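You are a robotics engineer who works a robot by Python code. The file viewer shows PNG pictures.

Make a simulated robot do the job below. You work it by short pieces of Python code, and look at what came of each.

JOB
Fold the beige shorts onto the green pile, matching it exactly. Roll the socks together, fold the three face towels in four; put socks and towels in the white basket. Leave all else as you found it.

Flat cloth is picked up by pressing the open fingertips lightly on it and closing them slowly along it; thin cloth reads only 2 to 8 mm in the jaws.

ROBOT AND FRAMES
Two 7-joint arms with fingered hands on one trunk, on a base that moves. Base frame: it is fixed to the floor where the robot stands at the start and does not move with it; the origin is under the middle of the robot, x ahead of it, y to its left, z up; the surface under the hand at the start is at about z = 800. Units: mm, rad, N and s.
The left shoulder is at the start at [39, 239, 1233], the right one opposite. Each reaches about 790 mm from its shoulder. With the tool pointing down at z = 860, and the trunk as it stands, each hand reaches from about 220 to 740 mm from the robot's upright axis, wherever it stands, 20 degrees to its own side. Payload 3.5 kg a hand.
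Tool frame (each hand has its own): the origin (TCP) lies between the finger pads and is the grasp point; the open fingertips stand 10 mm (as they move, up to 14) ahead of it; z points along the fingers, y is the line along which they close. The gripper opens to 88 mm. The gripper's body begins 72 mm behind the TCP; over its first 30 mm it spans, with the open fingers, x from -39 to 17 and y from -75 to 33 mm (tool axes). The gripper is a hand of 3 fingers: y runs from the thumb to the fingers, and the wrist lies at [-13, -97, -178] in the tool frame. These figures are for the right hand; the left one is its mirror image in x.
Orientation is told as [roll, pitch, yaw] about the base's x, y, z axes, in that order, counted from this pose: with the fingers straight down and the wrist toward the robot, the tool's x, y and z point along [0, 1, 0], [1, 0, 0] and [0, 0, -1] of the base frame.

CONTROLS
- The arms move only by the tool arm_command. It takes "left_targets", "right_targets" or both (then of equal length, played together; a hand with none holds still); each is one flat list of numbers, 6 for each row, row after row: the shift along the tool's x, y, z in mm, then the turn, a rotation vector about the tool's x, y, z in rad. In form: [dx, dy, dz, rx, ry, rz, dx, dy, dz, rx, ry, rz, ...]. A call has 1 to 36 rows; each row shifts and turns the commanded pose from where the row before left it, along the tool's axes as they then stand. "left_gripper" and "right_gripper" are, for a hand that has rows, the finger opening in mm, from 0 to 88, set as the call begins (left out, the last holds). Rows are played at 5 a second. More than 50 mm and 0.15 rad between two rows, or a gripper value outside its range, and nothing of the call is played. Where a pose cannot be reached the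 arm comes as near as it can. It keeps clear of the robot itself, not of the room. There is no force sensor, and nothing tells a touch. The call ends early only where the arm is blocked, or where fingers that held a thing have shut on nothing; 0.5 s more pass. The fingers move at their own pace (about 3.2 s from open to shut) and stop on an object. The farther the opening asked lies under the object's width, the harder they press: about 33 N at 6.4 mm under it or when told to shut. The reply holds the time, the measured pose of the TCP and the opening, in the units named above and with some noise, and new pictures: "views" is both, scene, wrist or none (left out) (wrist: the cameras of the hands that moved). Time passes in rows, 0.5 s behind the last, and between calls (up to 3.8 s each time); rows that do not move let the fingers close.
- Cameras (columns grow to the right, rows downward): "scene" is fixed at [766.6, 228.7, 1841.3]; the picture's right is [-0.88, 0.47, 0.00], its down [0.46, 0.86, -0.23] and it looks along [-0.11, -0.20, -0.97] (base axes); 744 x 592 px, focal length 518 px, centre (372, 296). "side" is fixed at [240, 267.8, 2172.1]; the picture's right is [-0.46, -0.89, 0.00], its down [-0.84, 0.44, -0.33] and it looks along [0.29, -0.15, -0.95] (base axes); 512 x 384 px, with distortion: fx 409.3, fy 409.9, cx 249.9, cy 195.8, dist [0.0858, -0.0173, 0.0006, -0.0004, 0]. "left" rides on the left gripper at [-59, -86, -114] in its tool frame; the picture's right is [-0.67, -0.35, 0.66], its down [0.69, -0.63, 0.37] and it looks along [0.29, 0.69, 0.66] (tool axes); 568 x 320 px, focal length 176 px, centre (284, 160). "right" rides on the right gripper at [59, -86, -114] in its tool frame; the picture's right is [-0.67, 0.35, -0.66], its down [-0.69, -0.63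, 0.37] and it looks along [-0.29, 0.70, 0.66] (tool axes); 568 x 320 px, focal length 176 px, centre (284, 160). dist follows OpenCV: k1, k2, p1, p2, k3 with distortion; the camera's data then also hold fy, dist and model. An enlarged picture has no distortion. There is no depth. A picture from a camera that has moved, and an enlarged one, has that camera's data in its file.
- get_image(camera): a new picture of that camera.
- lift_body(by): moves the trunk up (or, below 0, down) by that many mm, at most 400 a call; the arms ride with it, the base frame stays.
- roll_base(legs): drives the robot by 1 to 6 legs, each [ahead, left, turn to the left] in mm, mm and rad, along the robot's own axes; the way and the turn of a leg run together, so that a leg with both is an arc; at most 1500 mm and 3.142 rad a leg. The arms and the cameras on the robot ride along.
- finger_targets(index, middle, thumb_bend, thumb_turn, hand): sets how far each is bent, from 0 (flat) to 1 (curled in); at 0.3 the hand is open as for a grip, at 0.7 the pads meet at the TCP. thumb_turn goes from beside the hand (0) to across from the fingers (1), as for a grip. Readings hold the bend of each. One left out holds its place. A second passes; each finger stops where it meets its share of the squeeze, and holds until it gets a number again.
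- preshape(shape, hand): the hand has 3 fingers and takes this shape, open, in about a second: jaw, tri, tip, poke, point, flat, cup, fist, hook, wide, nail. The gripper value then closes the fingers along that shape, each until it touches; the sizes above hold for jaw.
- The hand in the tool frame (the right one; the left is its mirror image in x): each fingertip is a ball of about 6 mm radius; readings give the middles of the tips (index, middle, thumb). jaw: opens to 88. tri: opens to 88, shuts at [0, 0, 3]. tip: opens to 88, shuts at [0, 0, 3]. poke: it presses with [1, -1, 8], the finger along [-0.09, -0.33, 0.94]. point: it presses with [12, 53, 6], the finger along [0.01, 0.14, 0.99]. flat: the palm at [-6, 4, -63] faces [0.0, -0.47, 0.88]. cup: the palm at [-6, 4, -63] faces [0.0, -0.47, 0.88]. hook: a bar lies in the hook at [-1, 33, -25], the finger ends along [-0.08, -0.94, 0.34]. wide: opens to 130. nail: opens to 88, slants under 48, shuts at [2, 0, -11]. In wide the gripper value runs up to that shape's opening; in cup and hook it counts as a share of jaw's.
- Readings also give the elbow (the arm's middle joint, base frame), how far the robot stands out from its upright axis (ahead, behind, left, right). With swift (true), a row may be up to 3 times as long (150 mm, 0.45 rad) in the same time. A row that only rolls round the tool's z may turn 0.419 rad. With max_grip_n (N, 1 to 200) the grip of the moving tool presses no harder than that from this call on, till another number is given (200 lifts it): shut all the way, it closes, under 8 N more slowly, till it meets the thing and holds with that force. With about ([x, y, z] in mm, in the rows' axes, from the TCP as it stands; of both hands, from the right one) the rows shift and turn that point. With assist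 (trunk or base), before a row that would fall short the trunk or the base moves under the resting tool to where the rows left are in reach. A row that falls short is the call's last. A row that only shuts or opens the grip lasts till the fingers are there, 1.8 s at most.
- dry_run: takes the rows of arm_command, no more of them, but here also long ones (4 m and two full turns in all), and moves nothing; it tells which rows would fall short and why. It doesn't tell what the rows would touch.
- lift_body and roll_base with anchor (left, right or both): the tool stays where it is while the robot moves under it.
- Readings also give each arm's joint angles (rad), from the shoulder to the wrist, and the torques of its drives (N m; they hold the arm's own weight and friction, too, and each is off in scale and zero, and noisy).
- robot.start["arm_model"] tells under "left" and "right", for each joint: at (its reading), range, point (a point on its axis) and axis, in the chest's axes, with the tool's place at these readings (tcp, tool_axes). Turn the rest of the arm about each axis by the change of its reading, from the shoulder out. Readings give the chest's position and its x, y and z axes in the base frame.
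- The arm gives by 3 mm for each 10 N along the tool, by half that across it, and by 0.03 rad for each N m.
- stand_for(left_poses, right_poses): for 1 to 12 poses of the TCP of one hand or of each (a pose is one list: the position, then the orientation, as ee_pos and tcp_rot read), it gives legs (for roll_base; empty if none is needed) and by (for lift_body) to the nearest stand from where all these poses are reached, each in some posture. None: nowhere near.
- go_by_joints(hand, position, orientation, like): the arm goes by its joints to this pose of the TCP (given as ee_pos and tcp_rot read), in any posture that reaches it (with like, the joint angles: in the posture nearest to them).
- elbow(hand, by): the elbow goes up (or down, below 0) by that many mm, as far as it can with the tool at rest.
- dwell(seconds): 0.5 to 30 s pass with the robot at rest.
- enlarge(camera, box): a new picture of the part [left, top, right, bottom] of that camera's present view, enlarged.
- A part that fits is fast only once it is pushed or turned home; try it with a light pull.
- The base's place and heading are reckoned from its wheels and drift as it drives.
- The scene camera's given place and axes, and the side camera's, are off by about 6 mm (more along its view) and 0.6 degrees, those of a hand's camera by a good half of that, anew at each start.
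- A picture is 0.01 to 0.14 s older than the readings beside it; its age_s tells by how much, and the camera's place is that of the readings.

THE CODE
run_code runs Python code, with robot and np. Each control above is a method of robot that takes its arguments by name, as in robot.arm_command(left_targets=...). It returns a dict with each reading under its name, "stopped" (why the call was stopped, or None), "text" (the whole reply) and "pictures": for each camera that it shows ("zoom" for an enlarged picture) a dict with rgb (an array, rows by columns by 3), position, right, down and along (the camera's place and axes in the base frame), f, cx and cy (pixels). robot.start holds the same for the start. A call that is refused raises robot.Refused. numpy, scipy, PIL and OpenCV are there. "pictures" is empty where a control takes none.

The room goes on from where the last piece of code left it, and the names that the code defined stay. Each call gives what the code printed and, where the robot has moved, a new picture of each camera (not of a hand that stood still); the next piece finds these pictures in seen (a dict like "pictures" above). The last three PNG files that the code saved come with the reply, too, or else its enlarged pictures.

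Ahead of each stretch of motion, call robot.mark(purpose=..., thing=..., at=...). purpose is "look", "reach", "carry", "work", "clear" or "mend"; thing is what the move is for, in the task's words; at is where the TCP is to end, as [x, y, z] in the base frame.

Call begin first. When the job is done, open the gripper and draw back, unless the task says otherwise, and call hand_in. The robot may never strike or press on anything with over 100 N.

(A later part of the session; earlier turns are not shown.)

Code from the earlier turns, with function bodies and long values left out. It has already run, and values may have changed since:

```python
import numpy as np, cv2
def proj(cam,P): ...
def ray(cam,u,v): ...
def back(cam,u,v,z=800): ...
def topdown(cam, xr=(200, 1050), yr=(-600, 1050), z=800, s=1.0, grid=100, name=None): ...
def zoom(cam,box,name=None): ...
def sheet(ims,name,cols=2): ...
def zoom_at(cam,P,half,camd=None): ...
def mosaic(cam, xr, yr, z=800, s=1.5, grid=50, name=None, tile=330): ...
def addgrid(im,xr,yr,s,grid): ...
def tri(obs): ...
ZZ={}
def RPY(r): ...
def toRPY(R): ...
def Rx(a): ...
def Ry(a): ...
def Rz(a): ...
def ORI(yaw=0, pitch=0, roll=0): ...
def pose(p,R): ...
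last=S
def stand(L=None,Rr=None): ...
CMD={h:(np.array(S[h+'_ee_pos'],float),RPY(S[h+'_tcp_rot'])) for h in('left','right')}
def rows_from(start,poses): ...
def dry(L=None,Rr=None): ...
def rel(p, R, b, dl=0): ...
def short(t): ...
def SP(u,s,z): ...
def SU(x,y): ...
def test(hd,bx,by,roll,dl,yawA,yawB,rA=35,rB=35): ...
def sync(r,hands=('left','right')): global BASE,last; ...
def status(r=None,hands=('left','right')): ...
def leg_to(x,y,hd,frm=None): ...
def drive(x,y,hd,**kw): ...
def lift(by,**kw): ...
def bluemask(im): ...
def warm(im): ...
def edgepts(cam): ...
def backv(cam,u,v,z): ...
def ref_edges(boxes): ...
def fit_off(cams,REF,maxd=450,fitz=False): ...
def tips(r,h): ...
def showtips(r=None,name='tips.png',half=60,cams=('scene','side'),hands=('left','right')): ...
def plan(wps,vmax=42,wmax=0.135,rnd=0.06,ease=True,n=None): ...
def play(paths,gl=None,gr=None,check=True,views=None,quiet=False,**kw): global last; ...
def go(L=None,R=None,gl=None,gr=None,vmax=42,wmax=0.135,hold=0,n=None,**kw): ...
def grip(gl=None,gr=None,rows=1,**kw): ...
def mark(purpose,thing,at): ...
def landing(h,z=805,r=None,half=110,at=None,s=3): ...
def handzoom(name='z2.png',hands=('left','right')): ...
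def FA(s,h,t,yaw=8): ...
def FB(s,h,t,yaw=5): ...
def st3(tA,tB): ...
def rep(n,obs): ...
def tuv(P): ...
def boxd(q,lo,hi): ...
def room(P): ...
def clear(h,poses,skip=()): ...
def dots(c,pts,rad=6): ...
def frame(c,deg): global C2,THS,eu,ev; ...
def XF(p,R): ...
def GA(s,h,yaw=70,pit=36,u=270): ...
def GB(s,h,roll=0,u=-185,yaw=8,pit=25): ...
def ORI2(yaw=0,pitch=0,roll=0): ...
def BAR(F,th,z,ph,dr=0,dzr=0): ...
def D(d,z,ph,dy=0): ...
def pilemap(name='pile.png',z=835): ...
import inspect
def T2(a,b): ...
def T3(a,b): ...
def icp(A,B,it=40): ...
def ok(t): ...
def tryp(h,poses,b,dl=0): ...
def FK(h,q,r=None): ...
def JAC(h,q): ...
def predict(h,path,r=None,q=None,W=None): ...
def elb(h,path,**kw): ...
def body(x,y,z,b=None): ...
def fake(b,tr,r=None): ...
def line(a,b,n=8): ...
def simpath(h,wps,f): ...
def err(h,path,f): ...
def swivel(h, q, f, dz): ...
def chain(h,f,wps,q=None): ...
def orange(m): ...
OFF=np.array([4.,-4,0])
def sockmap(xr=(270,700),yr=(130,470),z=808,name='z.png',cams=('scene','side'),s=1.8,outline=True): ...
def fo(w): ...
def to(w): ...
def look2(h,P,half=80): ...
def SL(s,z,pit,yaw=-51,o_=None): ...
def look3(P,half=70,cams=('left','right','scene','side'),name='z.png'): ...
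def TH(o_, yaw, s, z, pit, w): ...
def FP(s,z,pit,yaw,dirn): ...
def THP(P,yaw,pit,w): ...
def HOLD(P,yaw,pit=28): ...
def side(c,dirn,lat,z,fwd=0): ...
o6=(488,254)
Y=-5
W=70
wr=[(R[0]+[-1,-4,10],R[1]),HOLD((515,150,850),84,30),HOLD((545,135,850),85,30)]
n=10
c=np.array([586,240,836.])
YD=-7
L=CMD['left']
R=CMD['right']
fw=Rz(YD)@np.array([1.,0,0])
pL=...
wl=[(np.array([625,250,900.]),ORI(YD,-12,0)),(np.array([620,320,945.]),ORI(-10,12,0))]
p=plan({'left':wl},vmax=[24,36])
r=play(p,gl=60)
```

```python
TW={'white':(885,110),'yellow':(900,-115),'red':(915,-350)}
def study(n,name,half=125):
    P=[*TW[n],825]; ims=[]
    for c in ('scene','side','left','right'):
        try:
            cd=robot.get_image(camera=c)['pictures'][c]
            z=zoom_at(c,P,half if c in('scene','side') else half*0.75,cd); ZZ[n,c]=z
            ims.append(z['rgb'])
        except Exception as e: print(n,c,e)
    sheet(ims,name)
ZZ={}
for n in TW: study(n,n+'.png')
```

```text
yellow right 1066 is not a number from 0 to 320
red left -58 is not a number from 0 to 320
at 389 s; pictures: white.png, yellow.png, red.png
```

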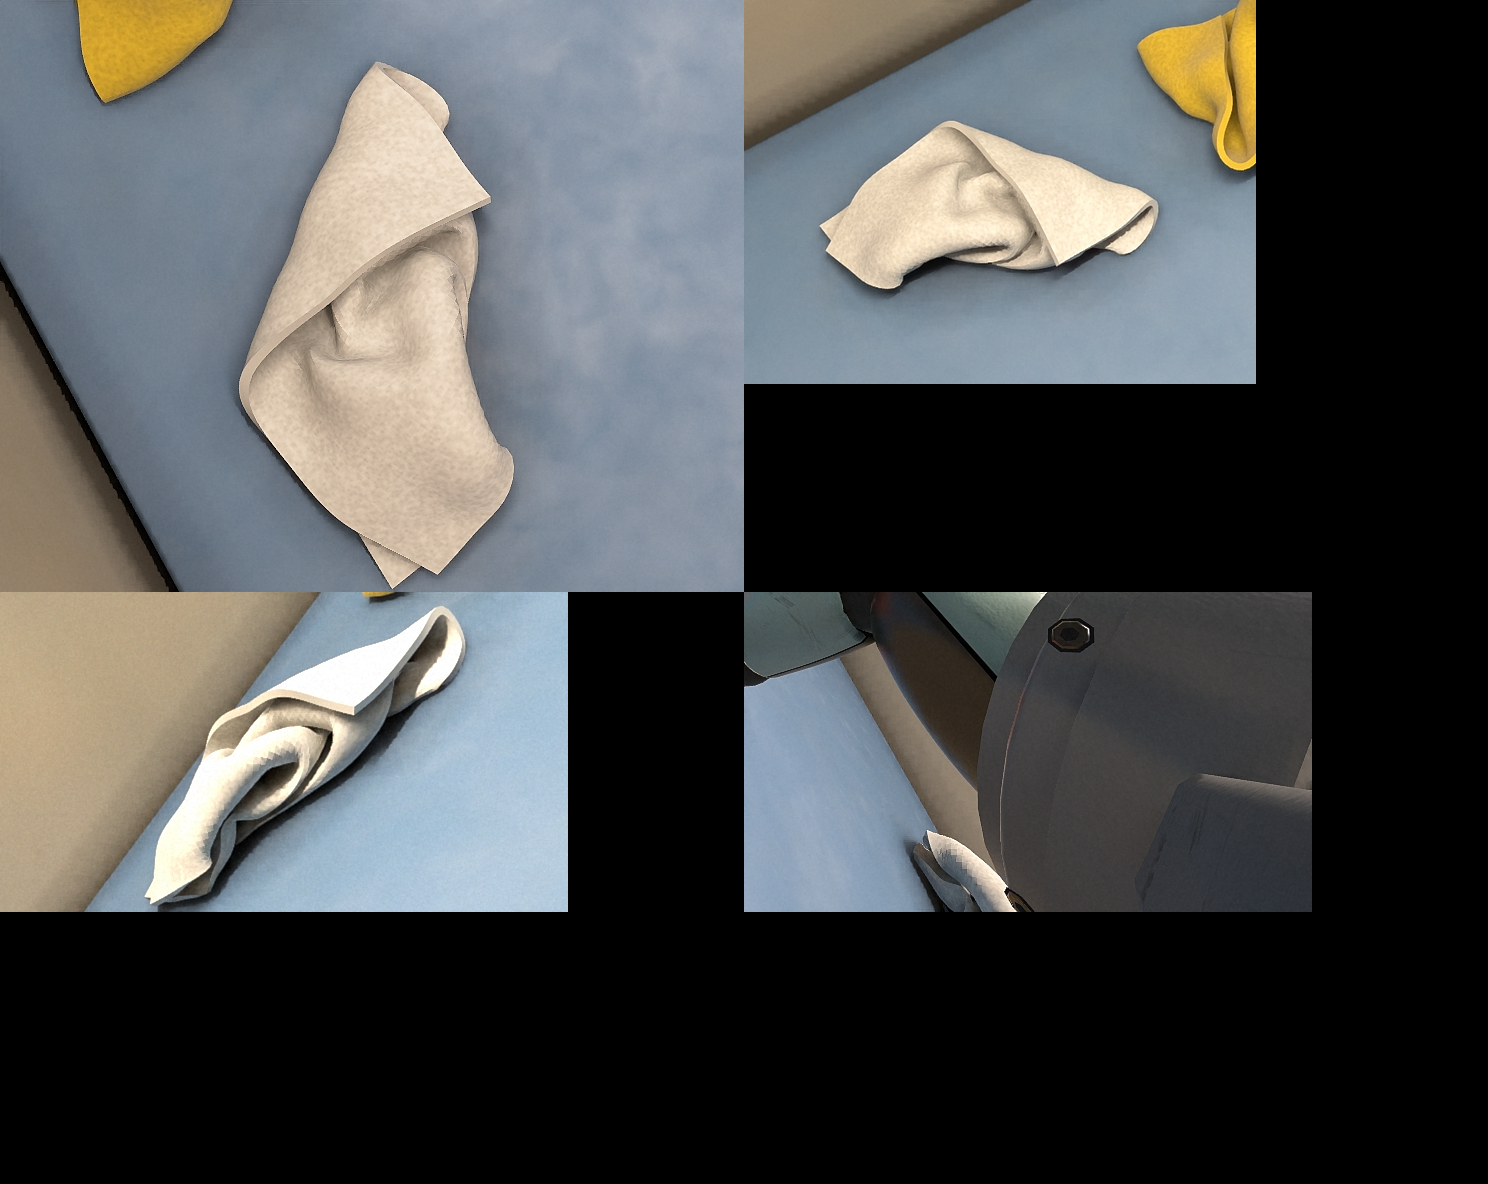

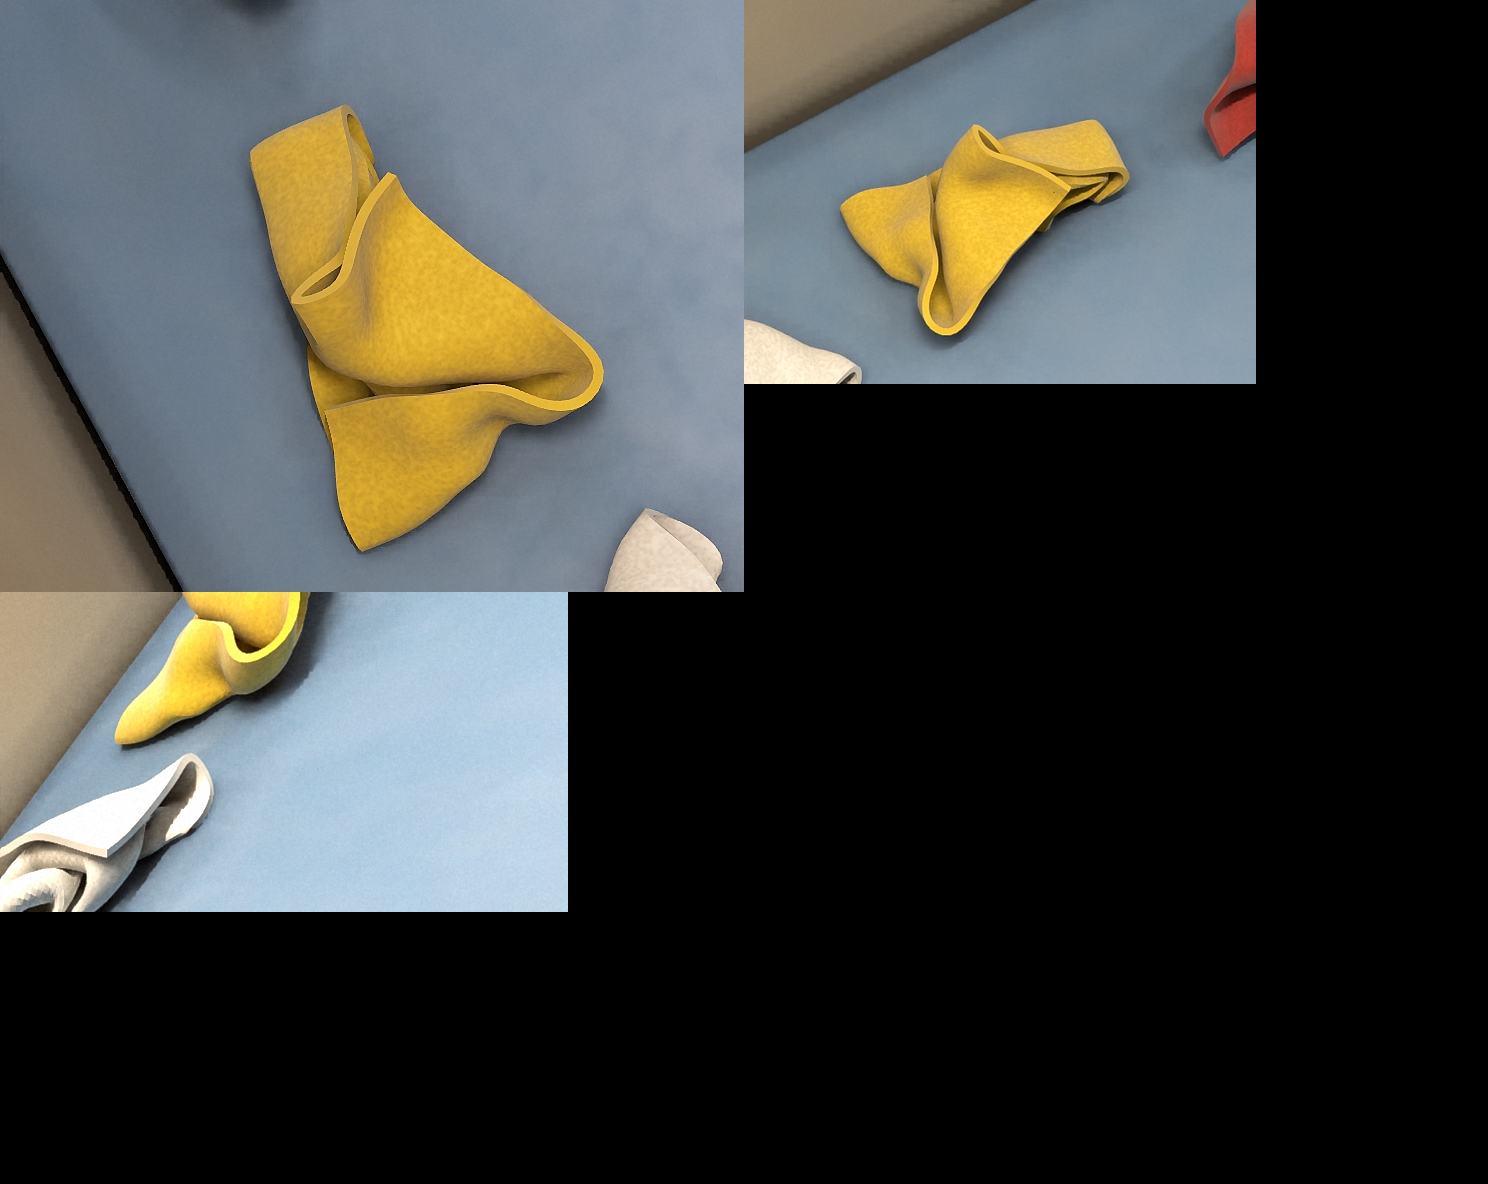

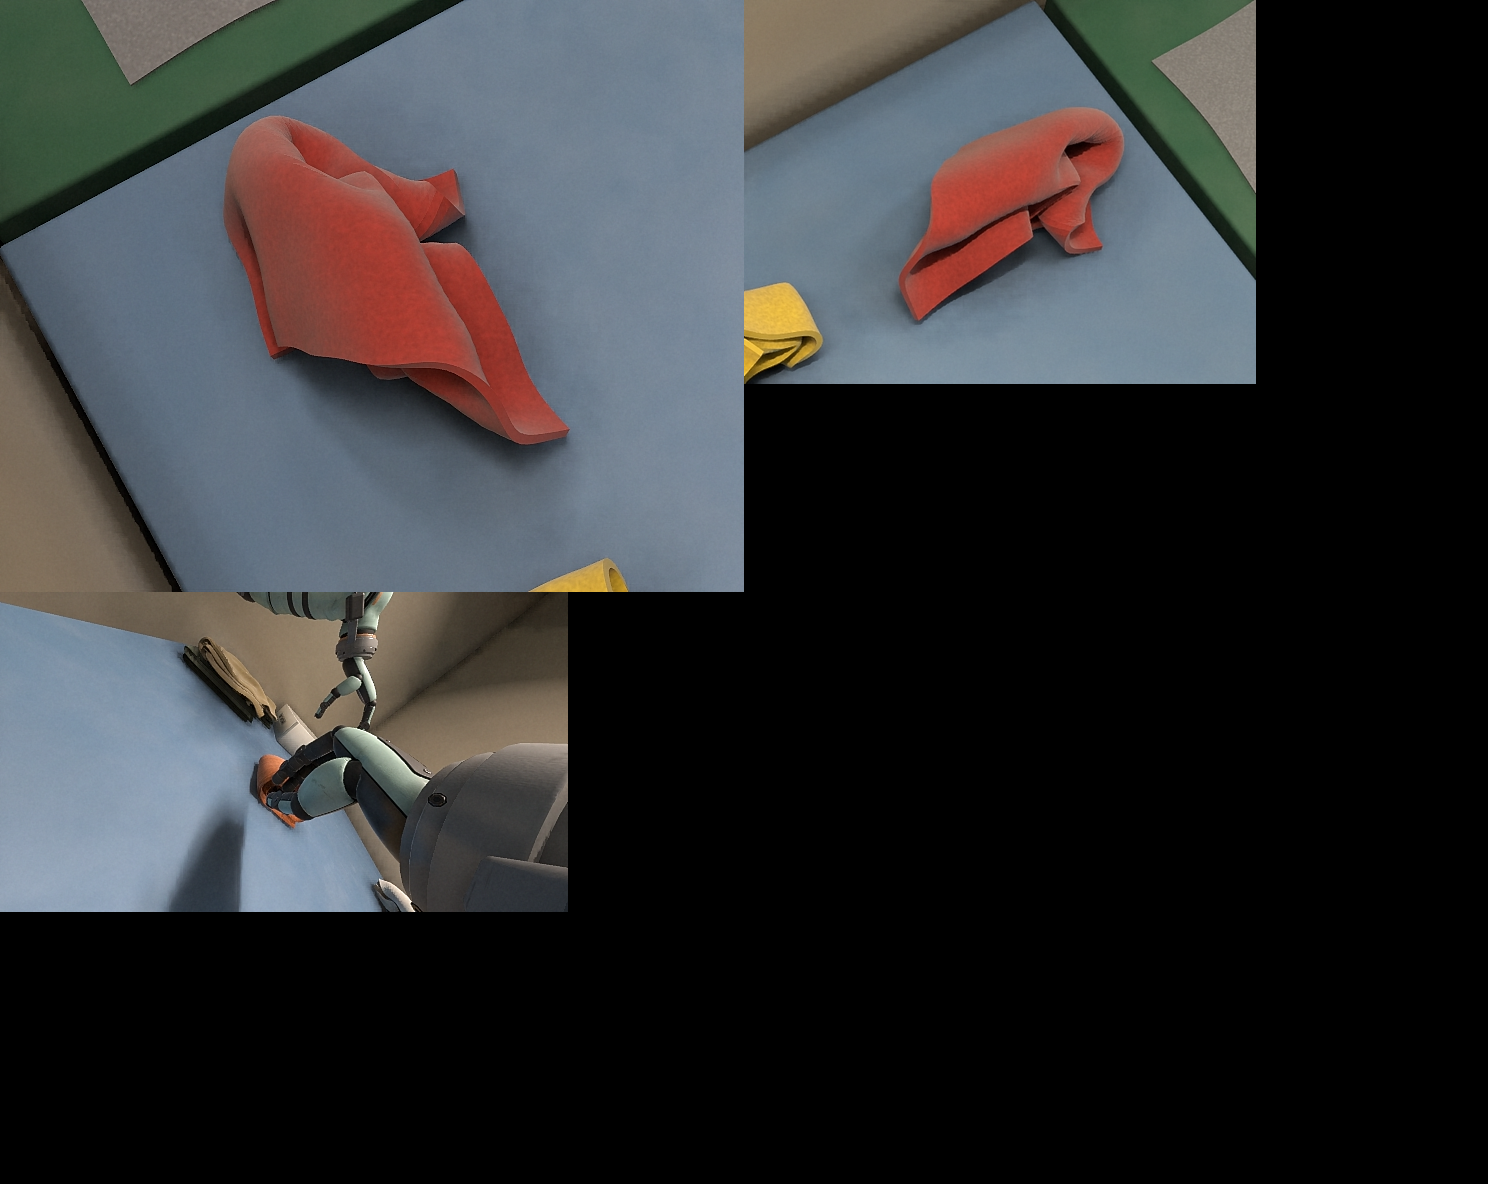

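```python
def TT(n,**px):
    off={'scene':(0,0),'side':(744,0),'left':(0,592),'right':(744,592)}
    return tri([(ZZ[n,c],(v[0]-off[c][0],v[1]-off[c][1])) for c,v in px.items()])
print('white A',TT('white',scene=(490,198),left=(354,708)),TT('white',scene=(490,198),side=(1058,264)))
print('white B',TT('white',scene=(437,573),left=(146,896)),TT('white',scene=(437,573),side=(826,250)))
print('white C',TT('white',scene=(393,587),side=(820,227)))
print('white loop',TT('white',scene=(241,385),side=(948,122)),' tip',TT('white',scene=(377,63),side=(1157,203)),TT('white',scene=(377,63),left=(442,607)))
print('yellow A',TT('yellow',scene=(390,174),side=(1069,187)),'loop',TT('yellow',scene=(602,372),side=(945,335)),'B',TT('yellow',scene=(328,410),side=(930,176)),'top',TT('yellow',scene=(292,300),side=(976,125)))
print('red A',TT('red',scene=(568,431),side=(919,320)),'D',TT('red',scene=(455,170),side=(1102,247)),'bend',TT('red',scene=(522,442),side=(900,280)))
xr,yr=(770,1020),(-470,260)
m=addgrid(mosaic('side',xr,yr,z=830,s=2,grid=0,tile=250),xr,yr,2,50); m2=addgrid(mosaic('scene',xr,yr,z=830,s=2,grid=0,tile=250),xr,yr,2,50)
sheet([m,m2],'m.png',cols=1)
```

```text
white A (array([821.6,  98.7, 846.1]), [0.7, 0.7]) (array([822.2,  97.2, 827.6]), [1.5, 1.5])
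white B (array([910.9, 221.4, 824.5]), [1.2, 1.2]) (array([915.3, 223.9, 795.6]), [1.5, 1.5])
white C (array([935.3, 220.3, 789.7]), [1.6, 1.6])
white loop (array([950.8, 116.1, 819.4]), [1.0, 1.0])  tip (array([840.6,  17.9, 806.6]), [1.4, 1.4]) (array([839.9,  23.3, 832.3]), [1.8, 1.8])
yellow A (array([ 868.1, -145.1,  862.7]), [1.8, 1.8]) loop (array([830.1, -38.4, 823.7]), [2.8, 2.8]) B (array([939.9, -82.8, 814.4]), [0.8, 0.8]) top (array([ 921.6, -107. ,  886.9]), [1.8, 1.8])
red A (array([ 869.1, -264.7,  804.9]), [2.0, 2.0]) D (array([ 862.7, -399.5,  802.1]), [2.6, 2.6]) bend (array([ 884.9, -255.2,  836.4]), [1.1, 1.1])
at 389 s; pictures: m.png
```

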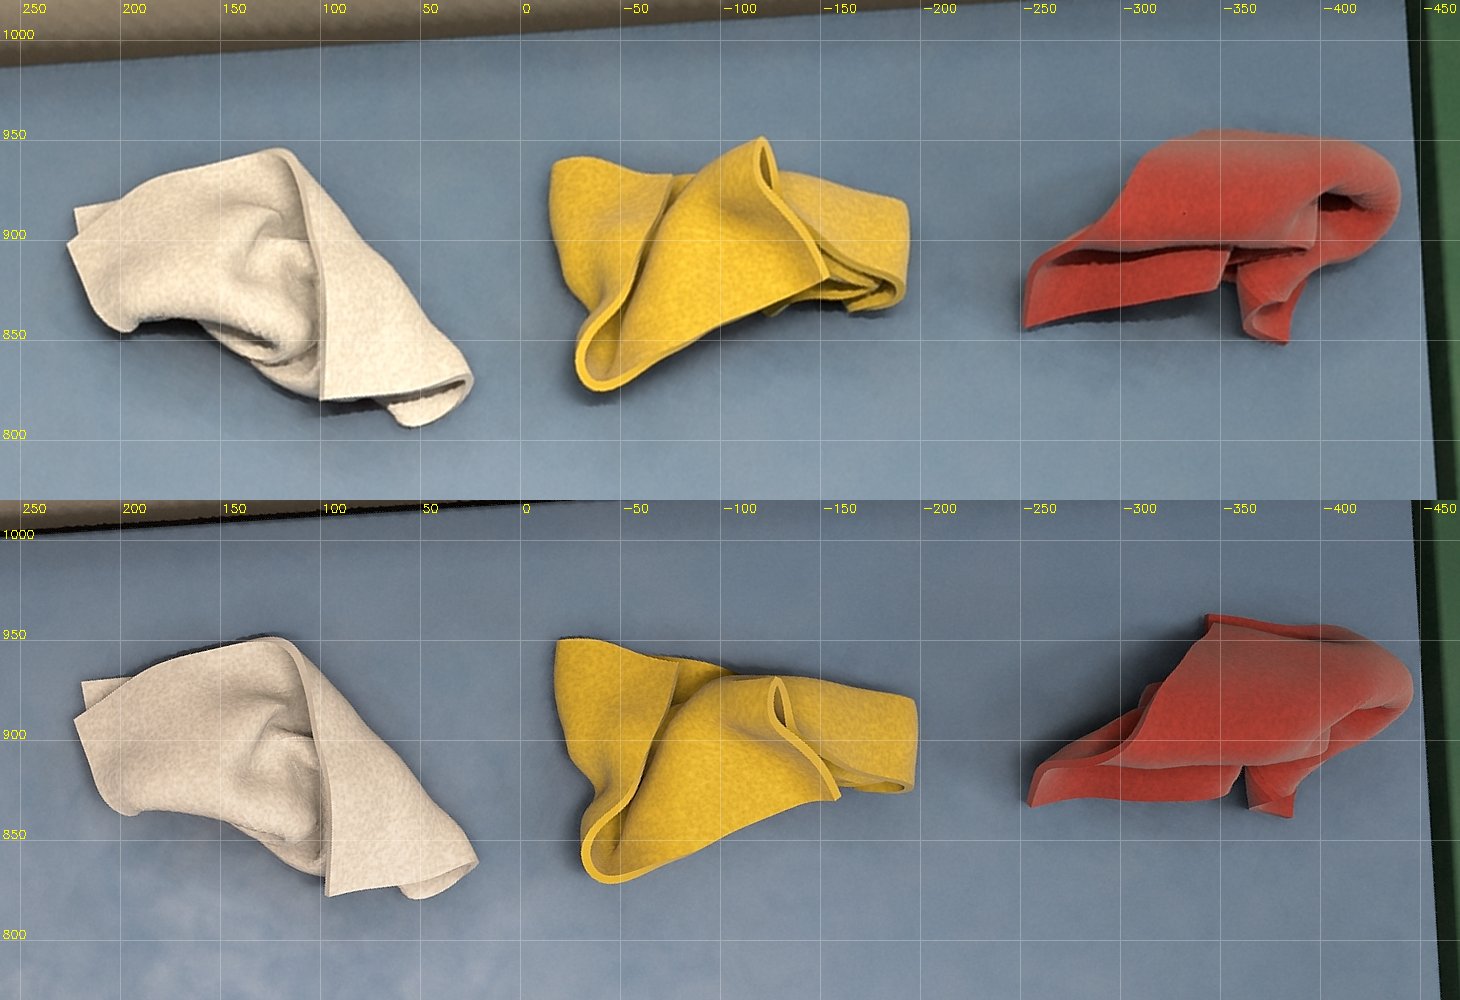

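```python
mark('reach','white face towel',[836,86,848])
r=drive(95,-10,1.5)
# calibrate side against scene on the table plane
xr,yr=(330,1000),(-470,480)
A=mosaic('scene',xr,yr,z=800,s=1.0,grid=0,tile=340); B=mosaic('side',xr,yr,z=800,s=1.0,grid=0,tile=340)
def prep(m):
    hsv=cv2.cvtColor(m,cv2.COLOR_RGB2HSV); k=((hsv[...,0]>95)&(hsv[...,0]<125)&(hsv[...,1]>35)).astype(np.uint8)
    k=cv2.erode(k,np.ones((21,21)))
    g=m[...,0].astype(np.float32); g=cv2.GaussianBlur(g,(0,0),1.5)-cv2.GaussianBlur(g,(0,0),10)
    return g*k,k
a,ka=prep(A); b,kb=prep(B); M=[]
for i in range(20,a.shape[0]-100,45):
    for j in range(20,a.shape[1]-100,45):
        if ka[i:i+80,j:j+80].mean()>0.97 and kb[i:i+80,j:j+80].mean()>0.97:
            c=cv2.matchTemplate(b[i-16:i+96,j-16:j+96],a[i:i+80,j:j+80],cv2.TM_CCOEFF_NORMED); _,v,_,l=cv2.minMaxLoc(c)
            if v>0.6: M.append((xr[1]-i-40,yr[1]-j-40,-(l[1]-16),-(l[0]-16),round(v,2)))
print(len(M)); print(M[::3])
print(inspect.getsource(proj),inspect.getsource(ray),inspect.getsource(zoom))
```

```text
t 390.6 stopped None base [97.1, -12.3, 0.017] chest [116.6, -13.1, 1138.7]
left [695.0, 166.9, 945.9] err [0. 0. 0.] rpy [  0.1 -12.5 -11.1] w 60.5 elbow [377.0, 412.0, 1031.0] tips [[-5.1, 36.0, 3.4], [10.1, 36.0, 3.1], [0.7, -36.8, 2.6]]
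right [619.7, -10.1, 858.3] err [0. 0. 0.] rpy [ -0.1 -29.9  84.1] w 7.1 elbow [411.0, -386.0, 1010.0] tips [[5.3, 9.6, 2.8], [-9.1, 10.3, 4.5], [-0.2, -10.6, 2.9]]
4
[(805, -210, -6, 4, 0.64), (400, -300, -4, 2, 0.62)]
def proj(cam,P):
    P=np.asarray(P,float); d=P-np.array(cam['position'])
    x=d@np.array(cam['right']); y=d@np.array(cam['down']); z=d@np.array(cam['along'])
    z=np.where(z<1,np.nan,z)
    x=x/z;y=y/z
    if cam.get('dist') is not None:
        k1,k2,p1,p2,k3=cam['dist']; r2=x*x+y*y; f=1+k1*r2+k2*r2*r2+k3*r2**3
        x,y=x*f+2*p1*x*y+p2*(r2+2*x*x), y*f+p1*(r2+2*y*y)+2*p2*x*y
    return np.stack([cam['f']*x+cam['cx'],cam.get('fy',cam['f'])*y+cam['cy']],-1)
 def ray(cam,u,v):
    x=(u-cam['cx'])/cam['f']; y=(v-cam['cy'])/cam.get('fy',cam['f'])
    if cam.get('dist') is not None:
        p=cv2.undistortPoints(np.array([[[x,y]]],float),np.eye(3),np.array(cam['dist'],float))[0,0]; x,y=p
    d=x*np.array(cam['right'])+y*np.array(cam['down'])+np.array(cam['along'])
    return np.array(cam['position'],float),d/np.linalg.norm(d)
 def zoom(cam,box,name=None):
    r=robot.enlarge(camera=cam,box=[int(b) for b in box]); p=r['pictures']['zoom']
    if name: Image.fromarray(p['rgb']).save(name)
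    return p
at 391 s; pictures: scene, right, left, side, 1562_zoom.png, 1563_zoom.png, 1564_zoom.png
```

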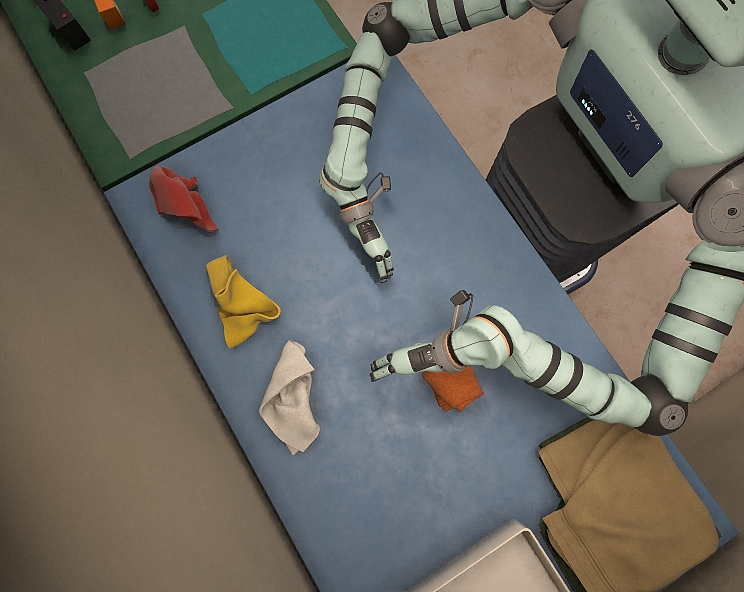

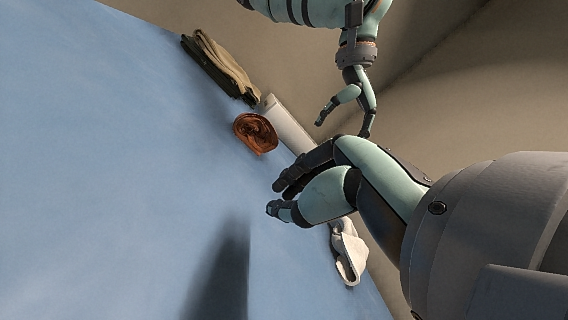

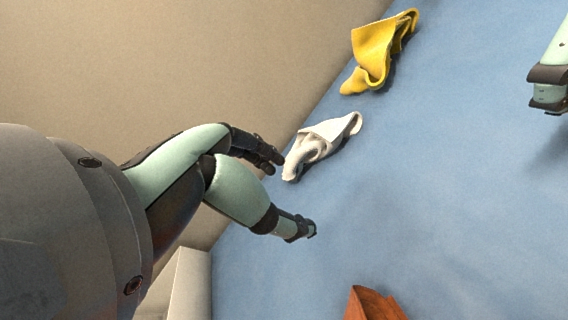

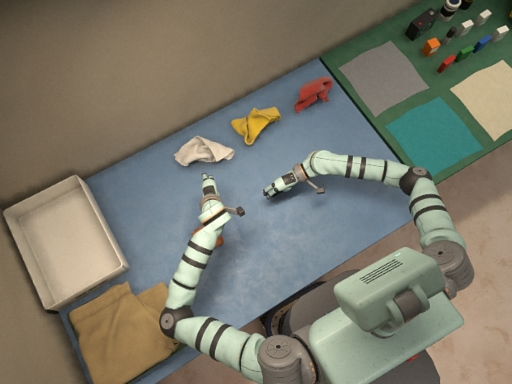

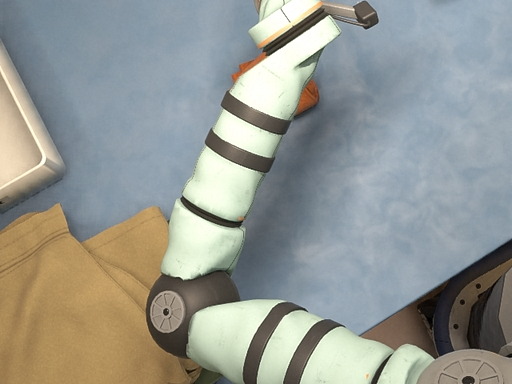

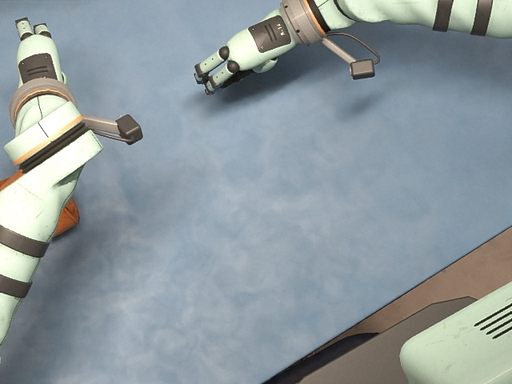

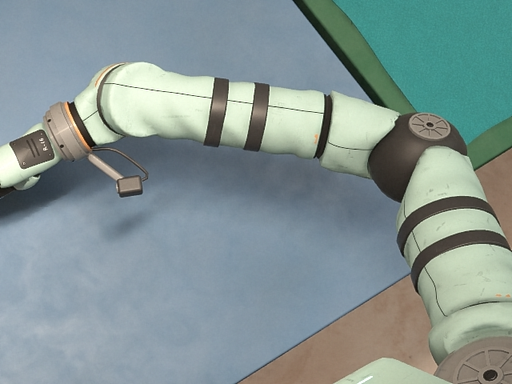

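```python
_zoom0=zoom
SOFF=np.array([5.5,-3,0])
def fixcam(p,cam):
    p=dict(p)
    if cam=='scene': p['position']=np.array(p['position'])+OFF
    if cam=='side': p['position']=np.array(p['position'])+OFF+SOFF
    return p
def zoom(cam,box,name=None): return fixcam(_zoom0(cam,box,name),cam)
def getcam(cam): return fixcam(robot.get_image(camera=cam)['pictures'][cam],cam)
OFF=np.array([2.,-4,0])
VW={}
def views(P,half=60,cams=('scene','side','left','right'),name='z.png',tipsof=(),marks=(),H=440,halves=None):
    # zooms around P, each scaled to height H in a 2-column sheet; VW maps sheet pixels back to cameras
    VW.clear(); ims=[]; Wd=int(H*568/320)
    for c in cams:
        try:
            cd=getcam(c); uv=proj(cd,P); Hh,Ww=cd['rgb'].shape[:2]
            if np.isnan(uv).any() or not(-20<uv[0]<Ww+20 and -20<uv[1]<Hh+20): print(c,'not in view'); continue
            z=zoom_at(c,P,half,cd); k=H/z['rgb'].shape[0]; im=cv2.resize(z['rgb'],None,fx=k,fy=k)
            for h in tipsof:
                for t in tips(last,h):
                    q=proj(z,t)*k
                    if not np.isnan(q).any(): cv2.circle(im,(int(q[0]),int(q[1])),int(k*6*z['f']/((t-z['position'])@z['along'])),(255,0,0),1)
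            for t in marks:
                q=proj(z,t)*k
                if not np.isnan(q).any(): cv2.drawMarker(im,(int(q[0]),int(q[1])),(0,255,0),cv2.MARKER_CROSS,12,1)
            pad=np.zeros((H,Wd,3),np.uint8); pad[:im.shape[0],:im.shape[1]]=im[:H,:Wd]
            n=len(ims); VW[c]=(z,k,(n%2)*Wd,(n//2)*H); ims.append(pad)
        except Exception as e: print(c,e)
    sheet(ims,name)
def VP(c,px):
    z,k,x0,y0=VW[c]; return z,((px[0]-x0)/k,(px[1]-y0)/k)
def T(**px): return tri([VP(c,v) for c,v in px.items()])
def Bk(c,px,z): cam,uv=VP(c,px); return back(cam,*uv,z).round(1)
views([640,0,858],50,cams=('scene','side'),name='t.png',tipsof=('right',))
views([835,85,845],55,marks=[(823.6,94.7,846)])
```

```text
at 391 s; pictures: t.png, z.png
```

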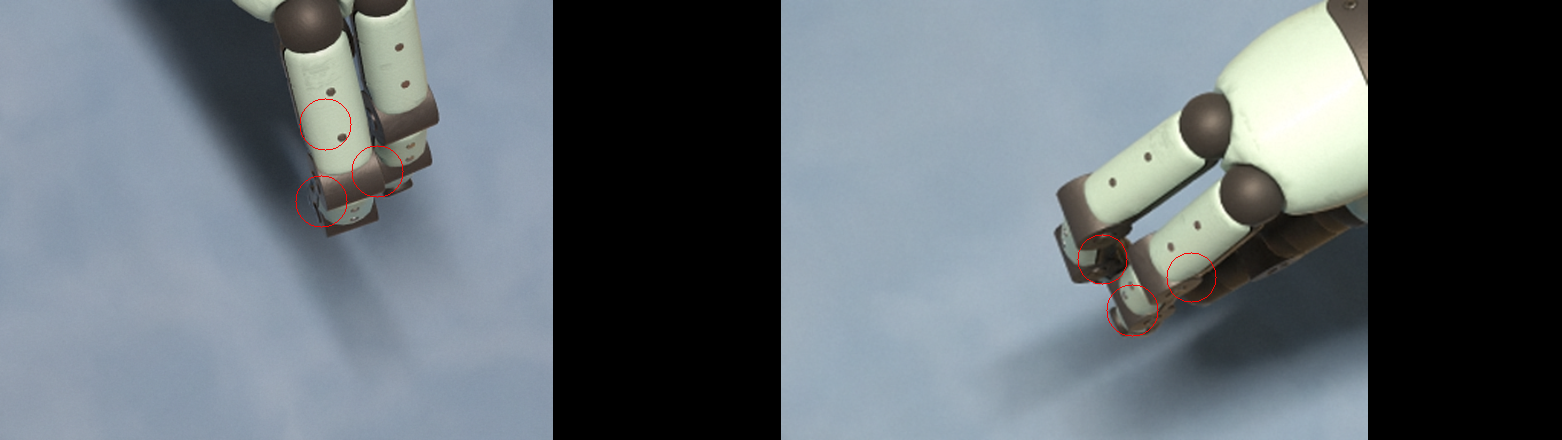

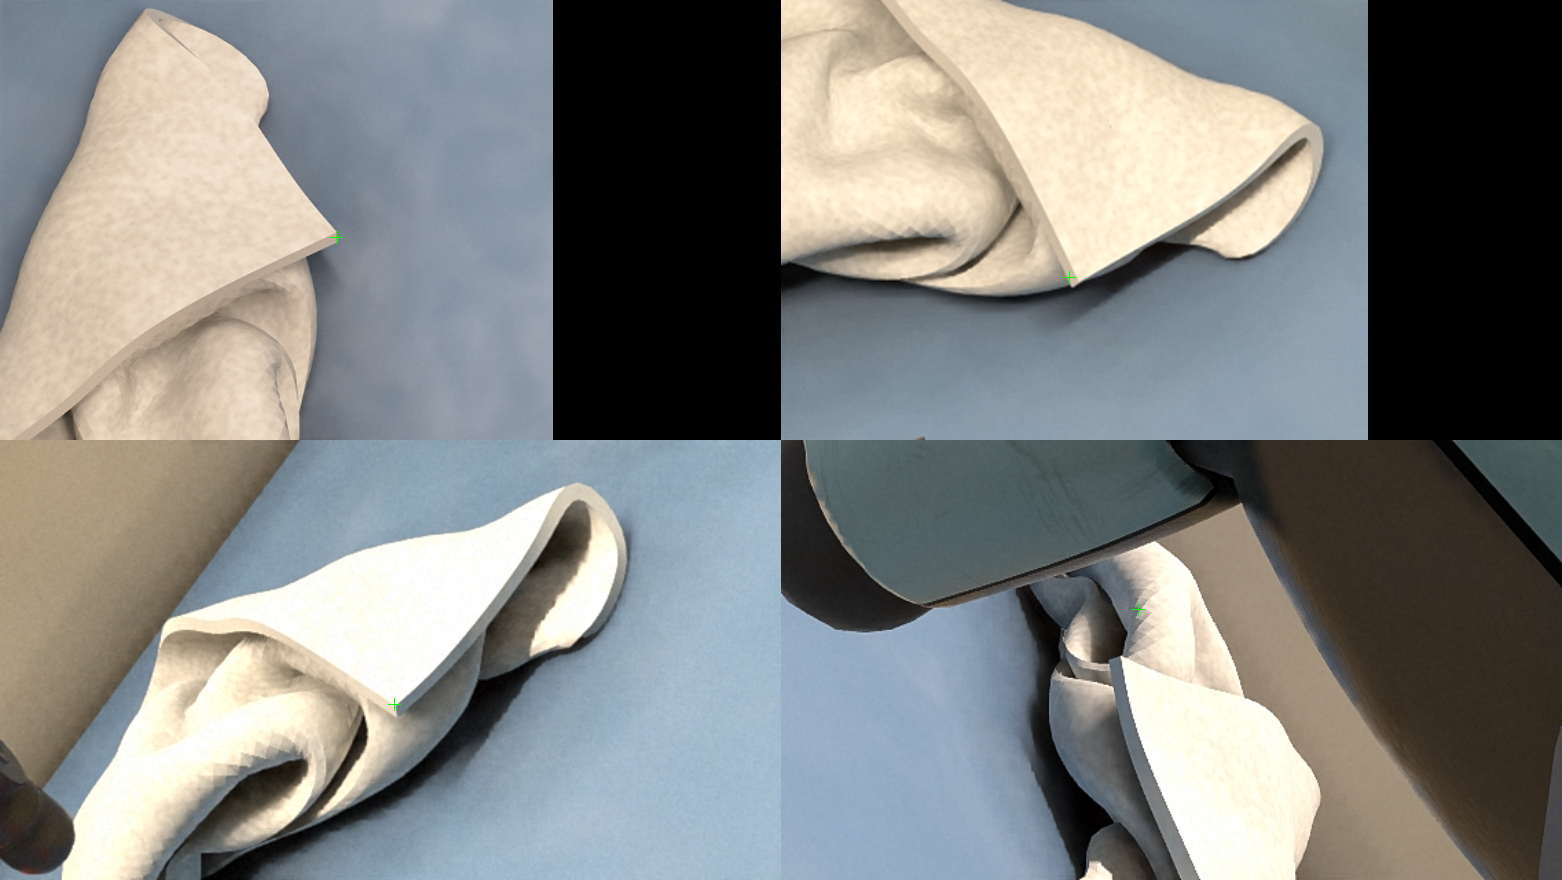

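```python
A=np.array([823.6,94.7,845.]); Y=-30; d=Rz(-36)@np.array([1.,0,0]); RL=ORI(Y,42,0)
g=A+d*31+[0,0,7]
wl=[(g-Rz(Y)@np.array([75,0,-30.]),RL),(g-Rz(Y)@np.array([32,0,0.]),RL),(g,RL)]
wr=[(np.array([610,-70,900.]),ORI(65,35,0)),(np.array([600,-105,925.]),ORI(55,40,0)),(np.array([595,-120,935.]),ORI(50,42,0))]
p=plan({'left':wl,'right':wr},vmax=[36,22,12]); print(len(p['left']))
for h in p: print(h,clear(h,p[h]),elb(h,p[h]))
r=play(p,gl=36,gr=50); print(tips(r,'left'))
views(g,45,cams=('left','right','scene','side'),tipsof=('left',))
```

```text
12
left (57, 8, 'cam', 'table') ('elbow end', [434.0, 281.0, 1008.0], 'q', [1.17, 0.45, -1.04, 0.74, 0.52, 0.12, 0.57], 'min clear', (64, 9, 'w', 'table'))
right (93, 0, 'cam', 'table') ('elbow end', [348.0, -498.0, 1125.0], 'q', [1.17, 1.33, -1.44, 2.13, 2.07, 0.39, -0.91], 'min clear', (110, 0, 'w', 'table'))
t 393.9 stopped None base [97.0, -12.2, 0.017] chest [116.5, -13.9, 1138.7]
left [848.6, 76.7, 851.5] err [-0.1  0.2 -0.5] rpy [  0.3 -41.7 -30.2] w 35.4 elbow [431.0, 285.0, 1008.0] tips [[-5.6, 23.9, 3.2], [8.6, 23.7, 3.0], [-0.3, -24.9, 3.1]]
right [595.2, -120.7, 935.0] err [ 0.2 -0.7  0. ] rpy [  0.4 -42.2  49.9] w 50.3 elbow [346.0, -498.0, 1128.0] tips [[5.0, 31.3, 2.9], [-8.6, 31.2, 4.1], [-0.1, -31.1, 2.8]]
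[[863.06877017  61.82021606 864.99283957]
 [869.92506917  74.25831768 865.06206519]
 [834.1745733   84.76491546 832.61682751]]
at 394 s; pictures: scene, right, left, side, z.png
```

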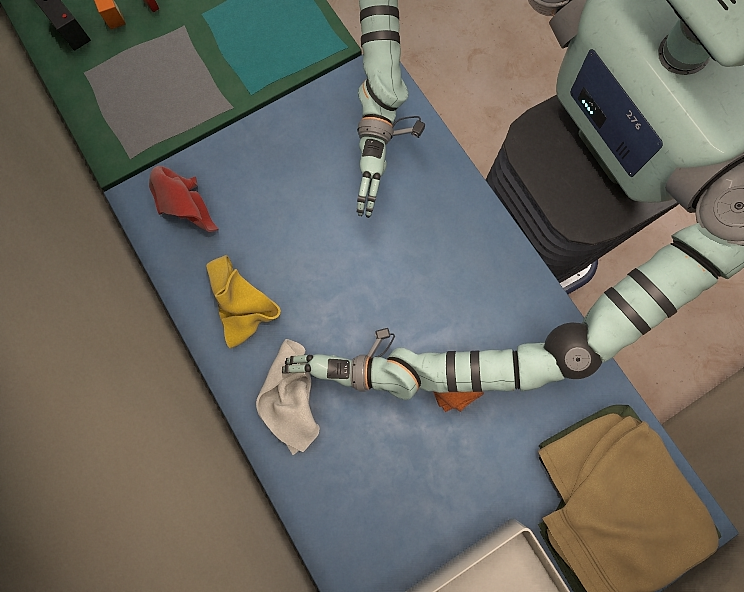

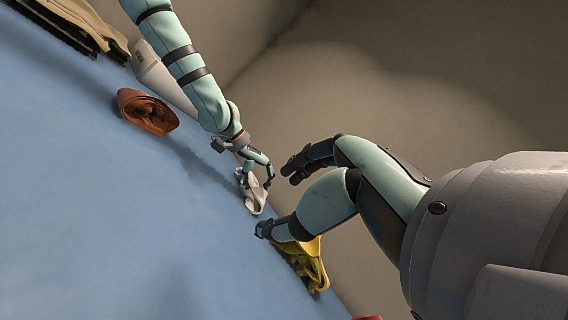

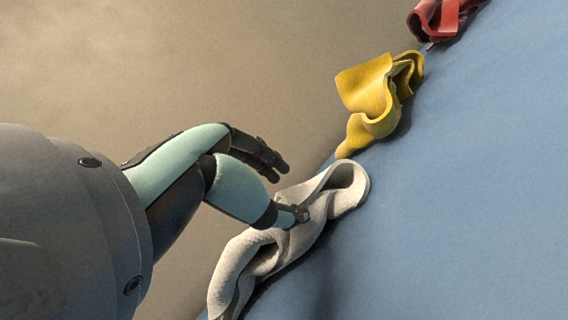

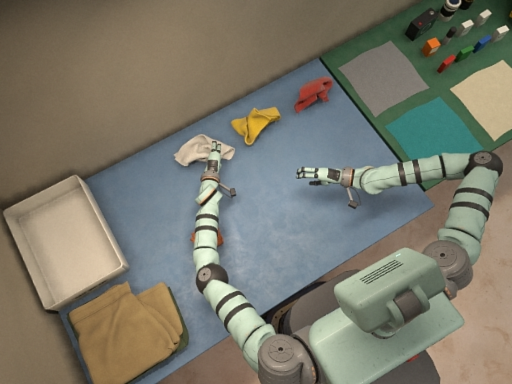

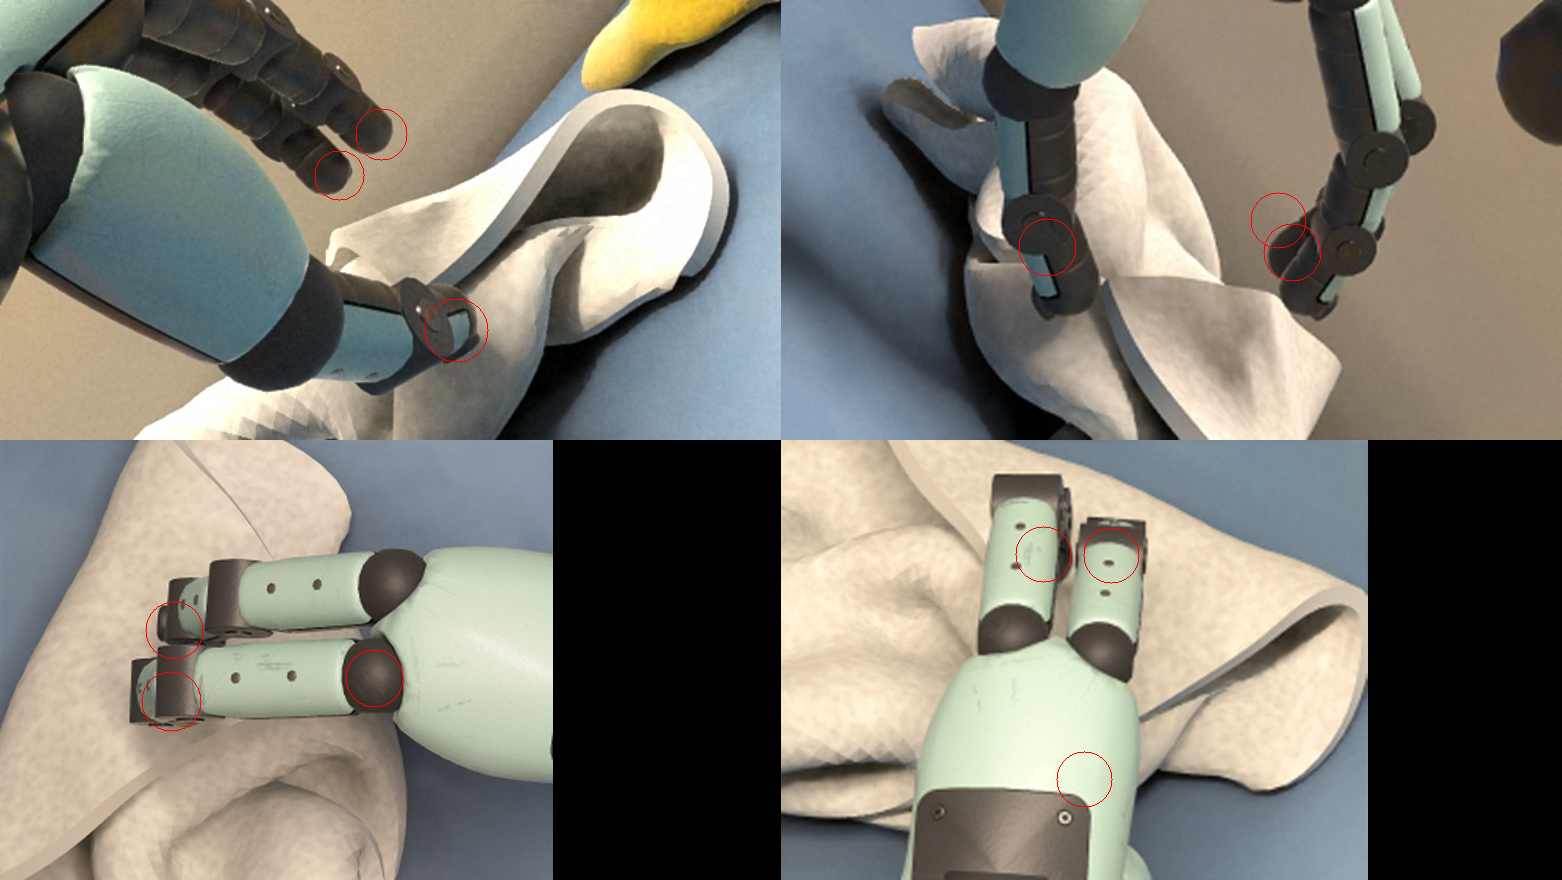

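```python
L=CMD['left']
pL=[(L[0]+d*k*0.8+[0,0,min(k,3)*0.8],RL) for k in range(1,7)]
r=play({'left':pL},gl=0,max_grip_n=12); print(tips(r,'left'))
views(CMD['left'][0],45,cams=('left','right','scene','side'))
```

```text
t 395.6 stopped None base [97.0, -12.2, 0.017] chest [116.5, -13.9, 1138.7]
left [852.5, 74.4, 854.2] err [-0.1  0.7 -0.2] rpy [  0.2 -41.8 -30.1] w 0.0 elbow [435.0, 280.0, 1012.0] tips [[-4.9, 4.2, 4.2], [10.0, 5.0, 3.2], [0.6, -3.7, 3.1]]
[[855.19073159  67.19344147 853.86018001]
 [862.57027179  80.13450423 855.17215602]
 [852.20739775  75.27360733 849.42389341]]
at 396 s; pictures: scene, left, side, z.png
```

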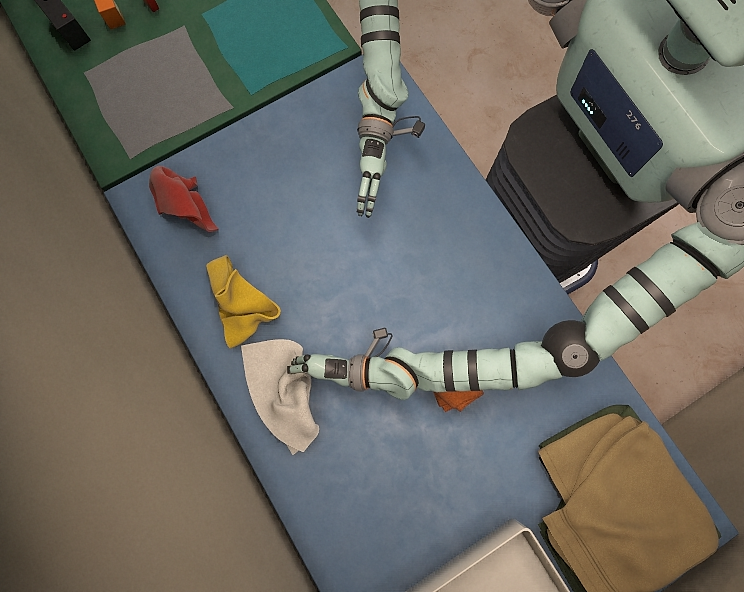

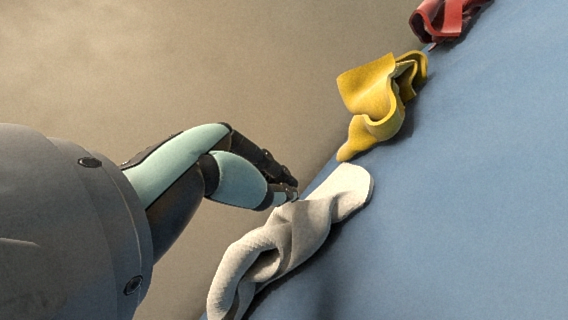

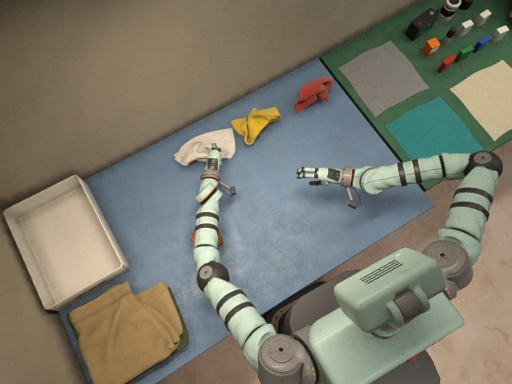

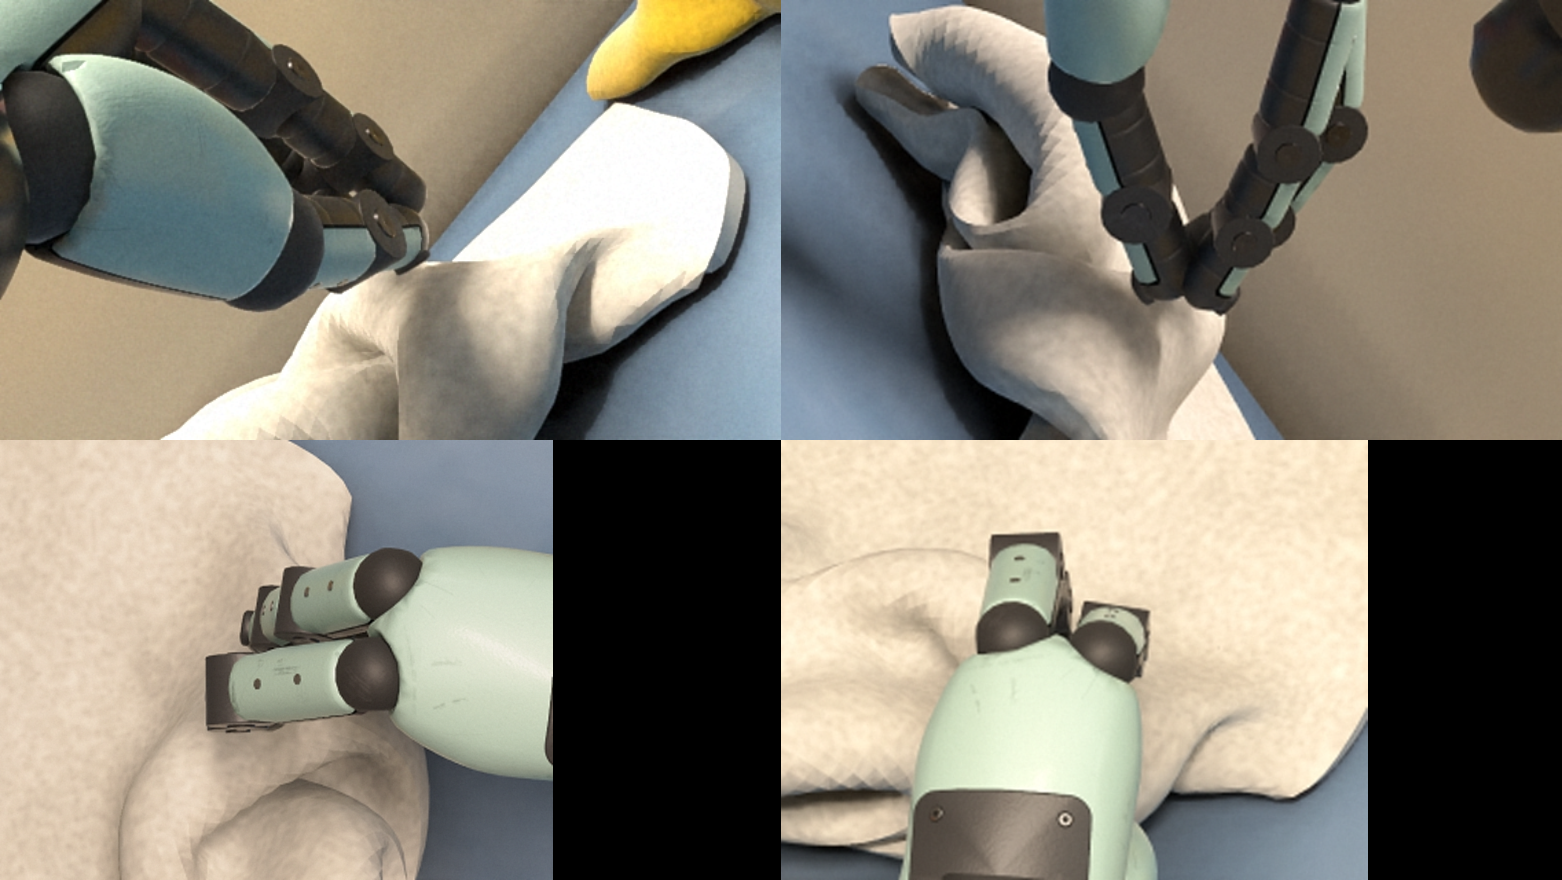

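```python
views([880,110,825],125,cams=('scene','side','left','right'),H=500)
```

```text
at 396 s; pictures: z.png
```

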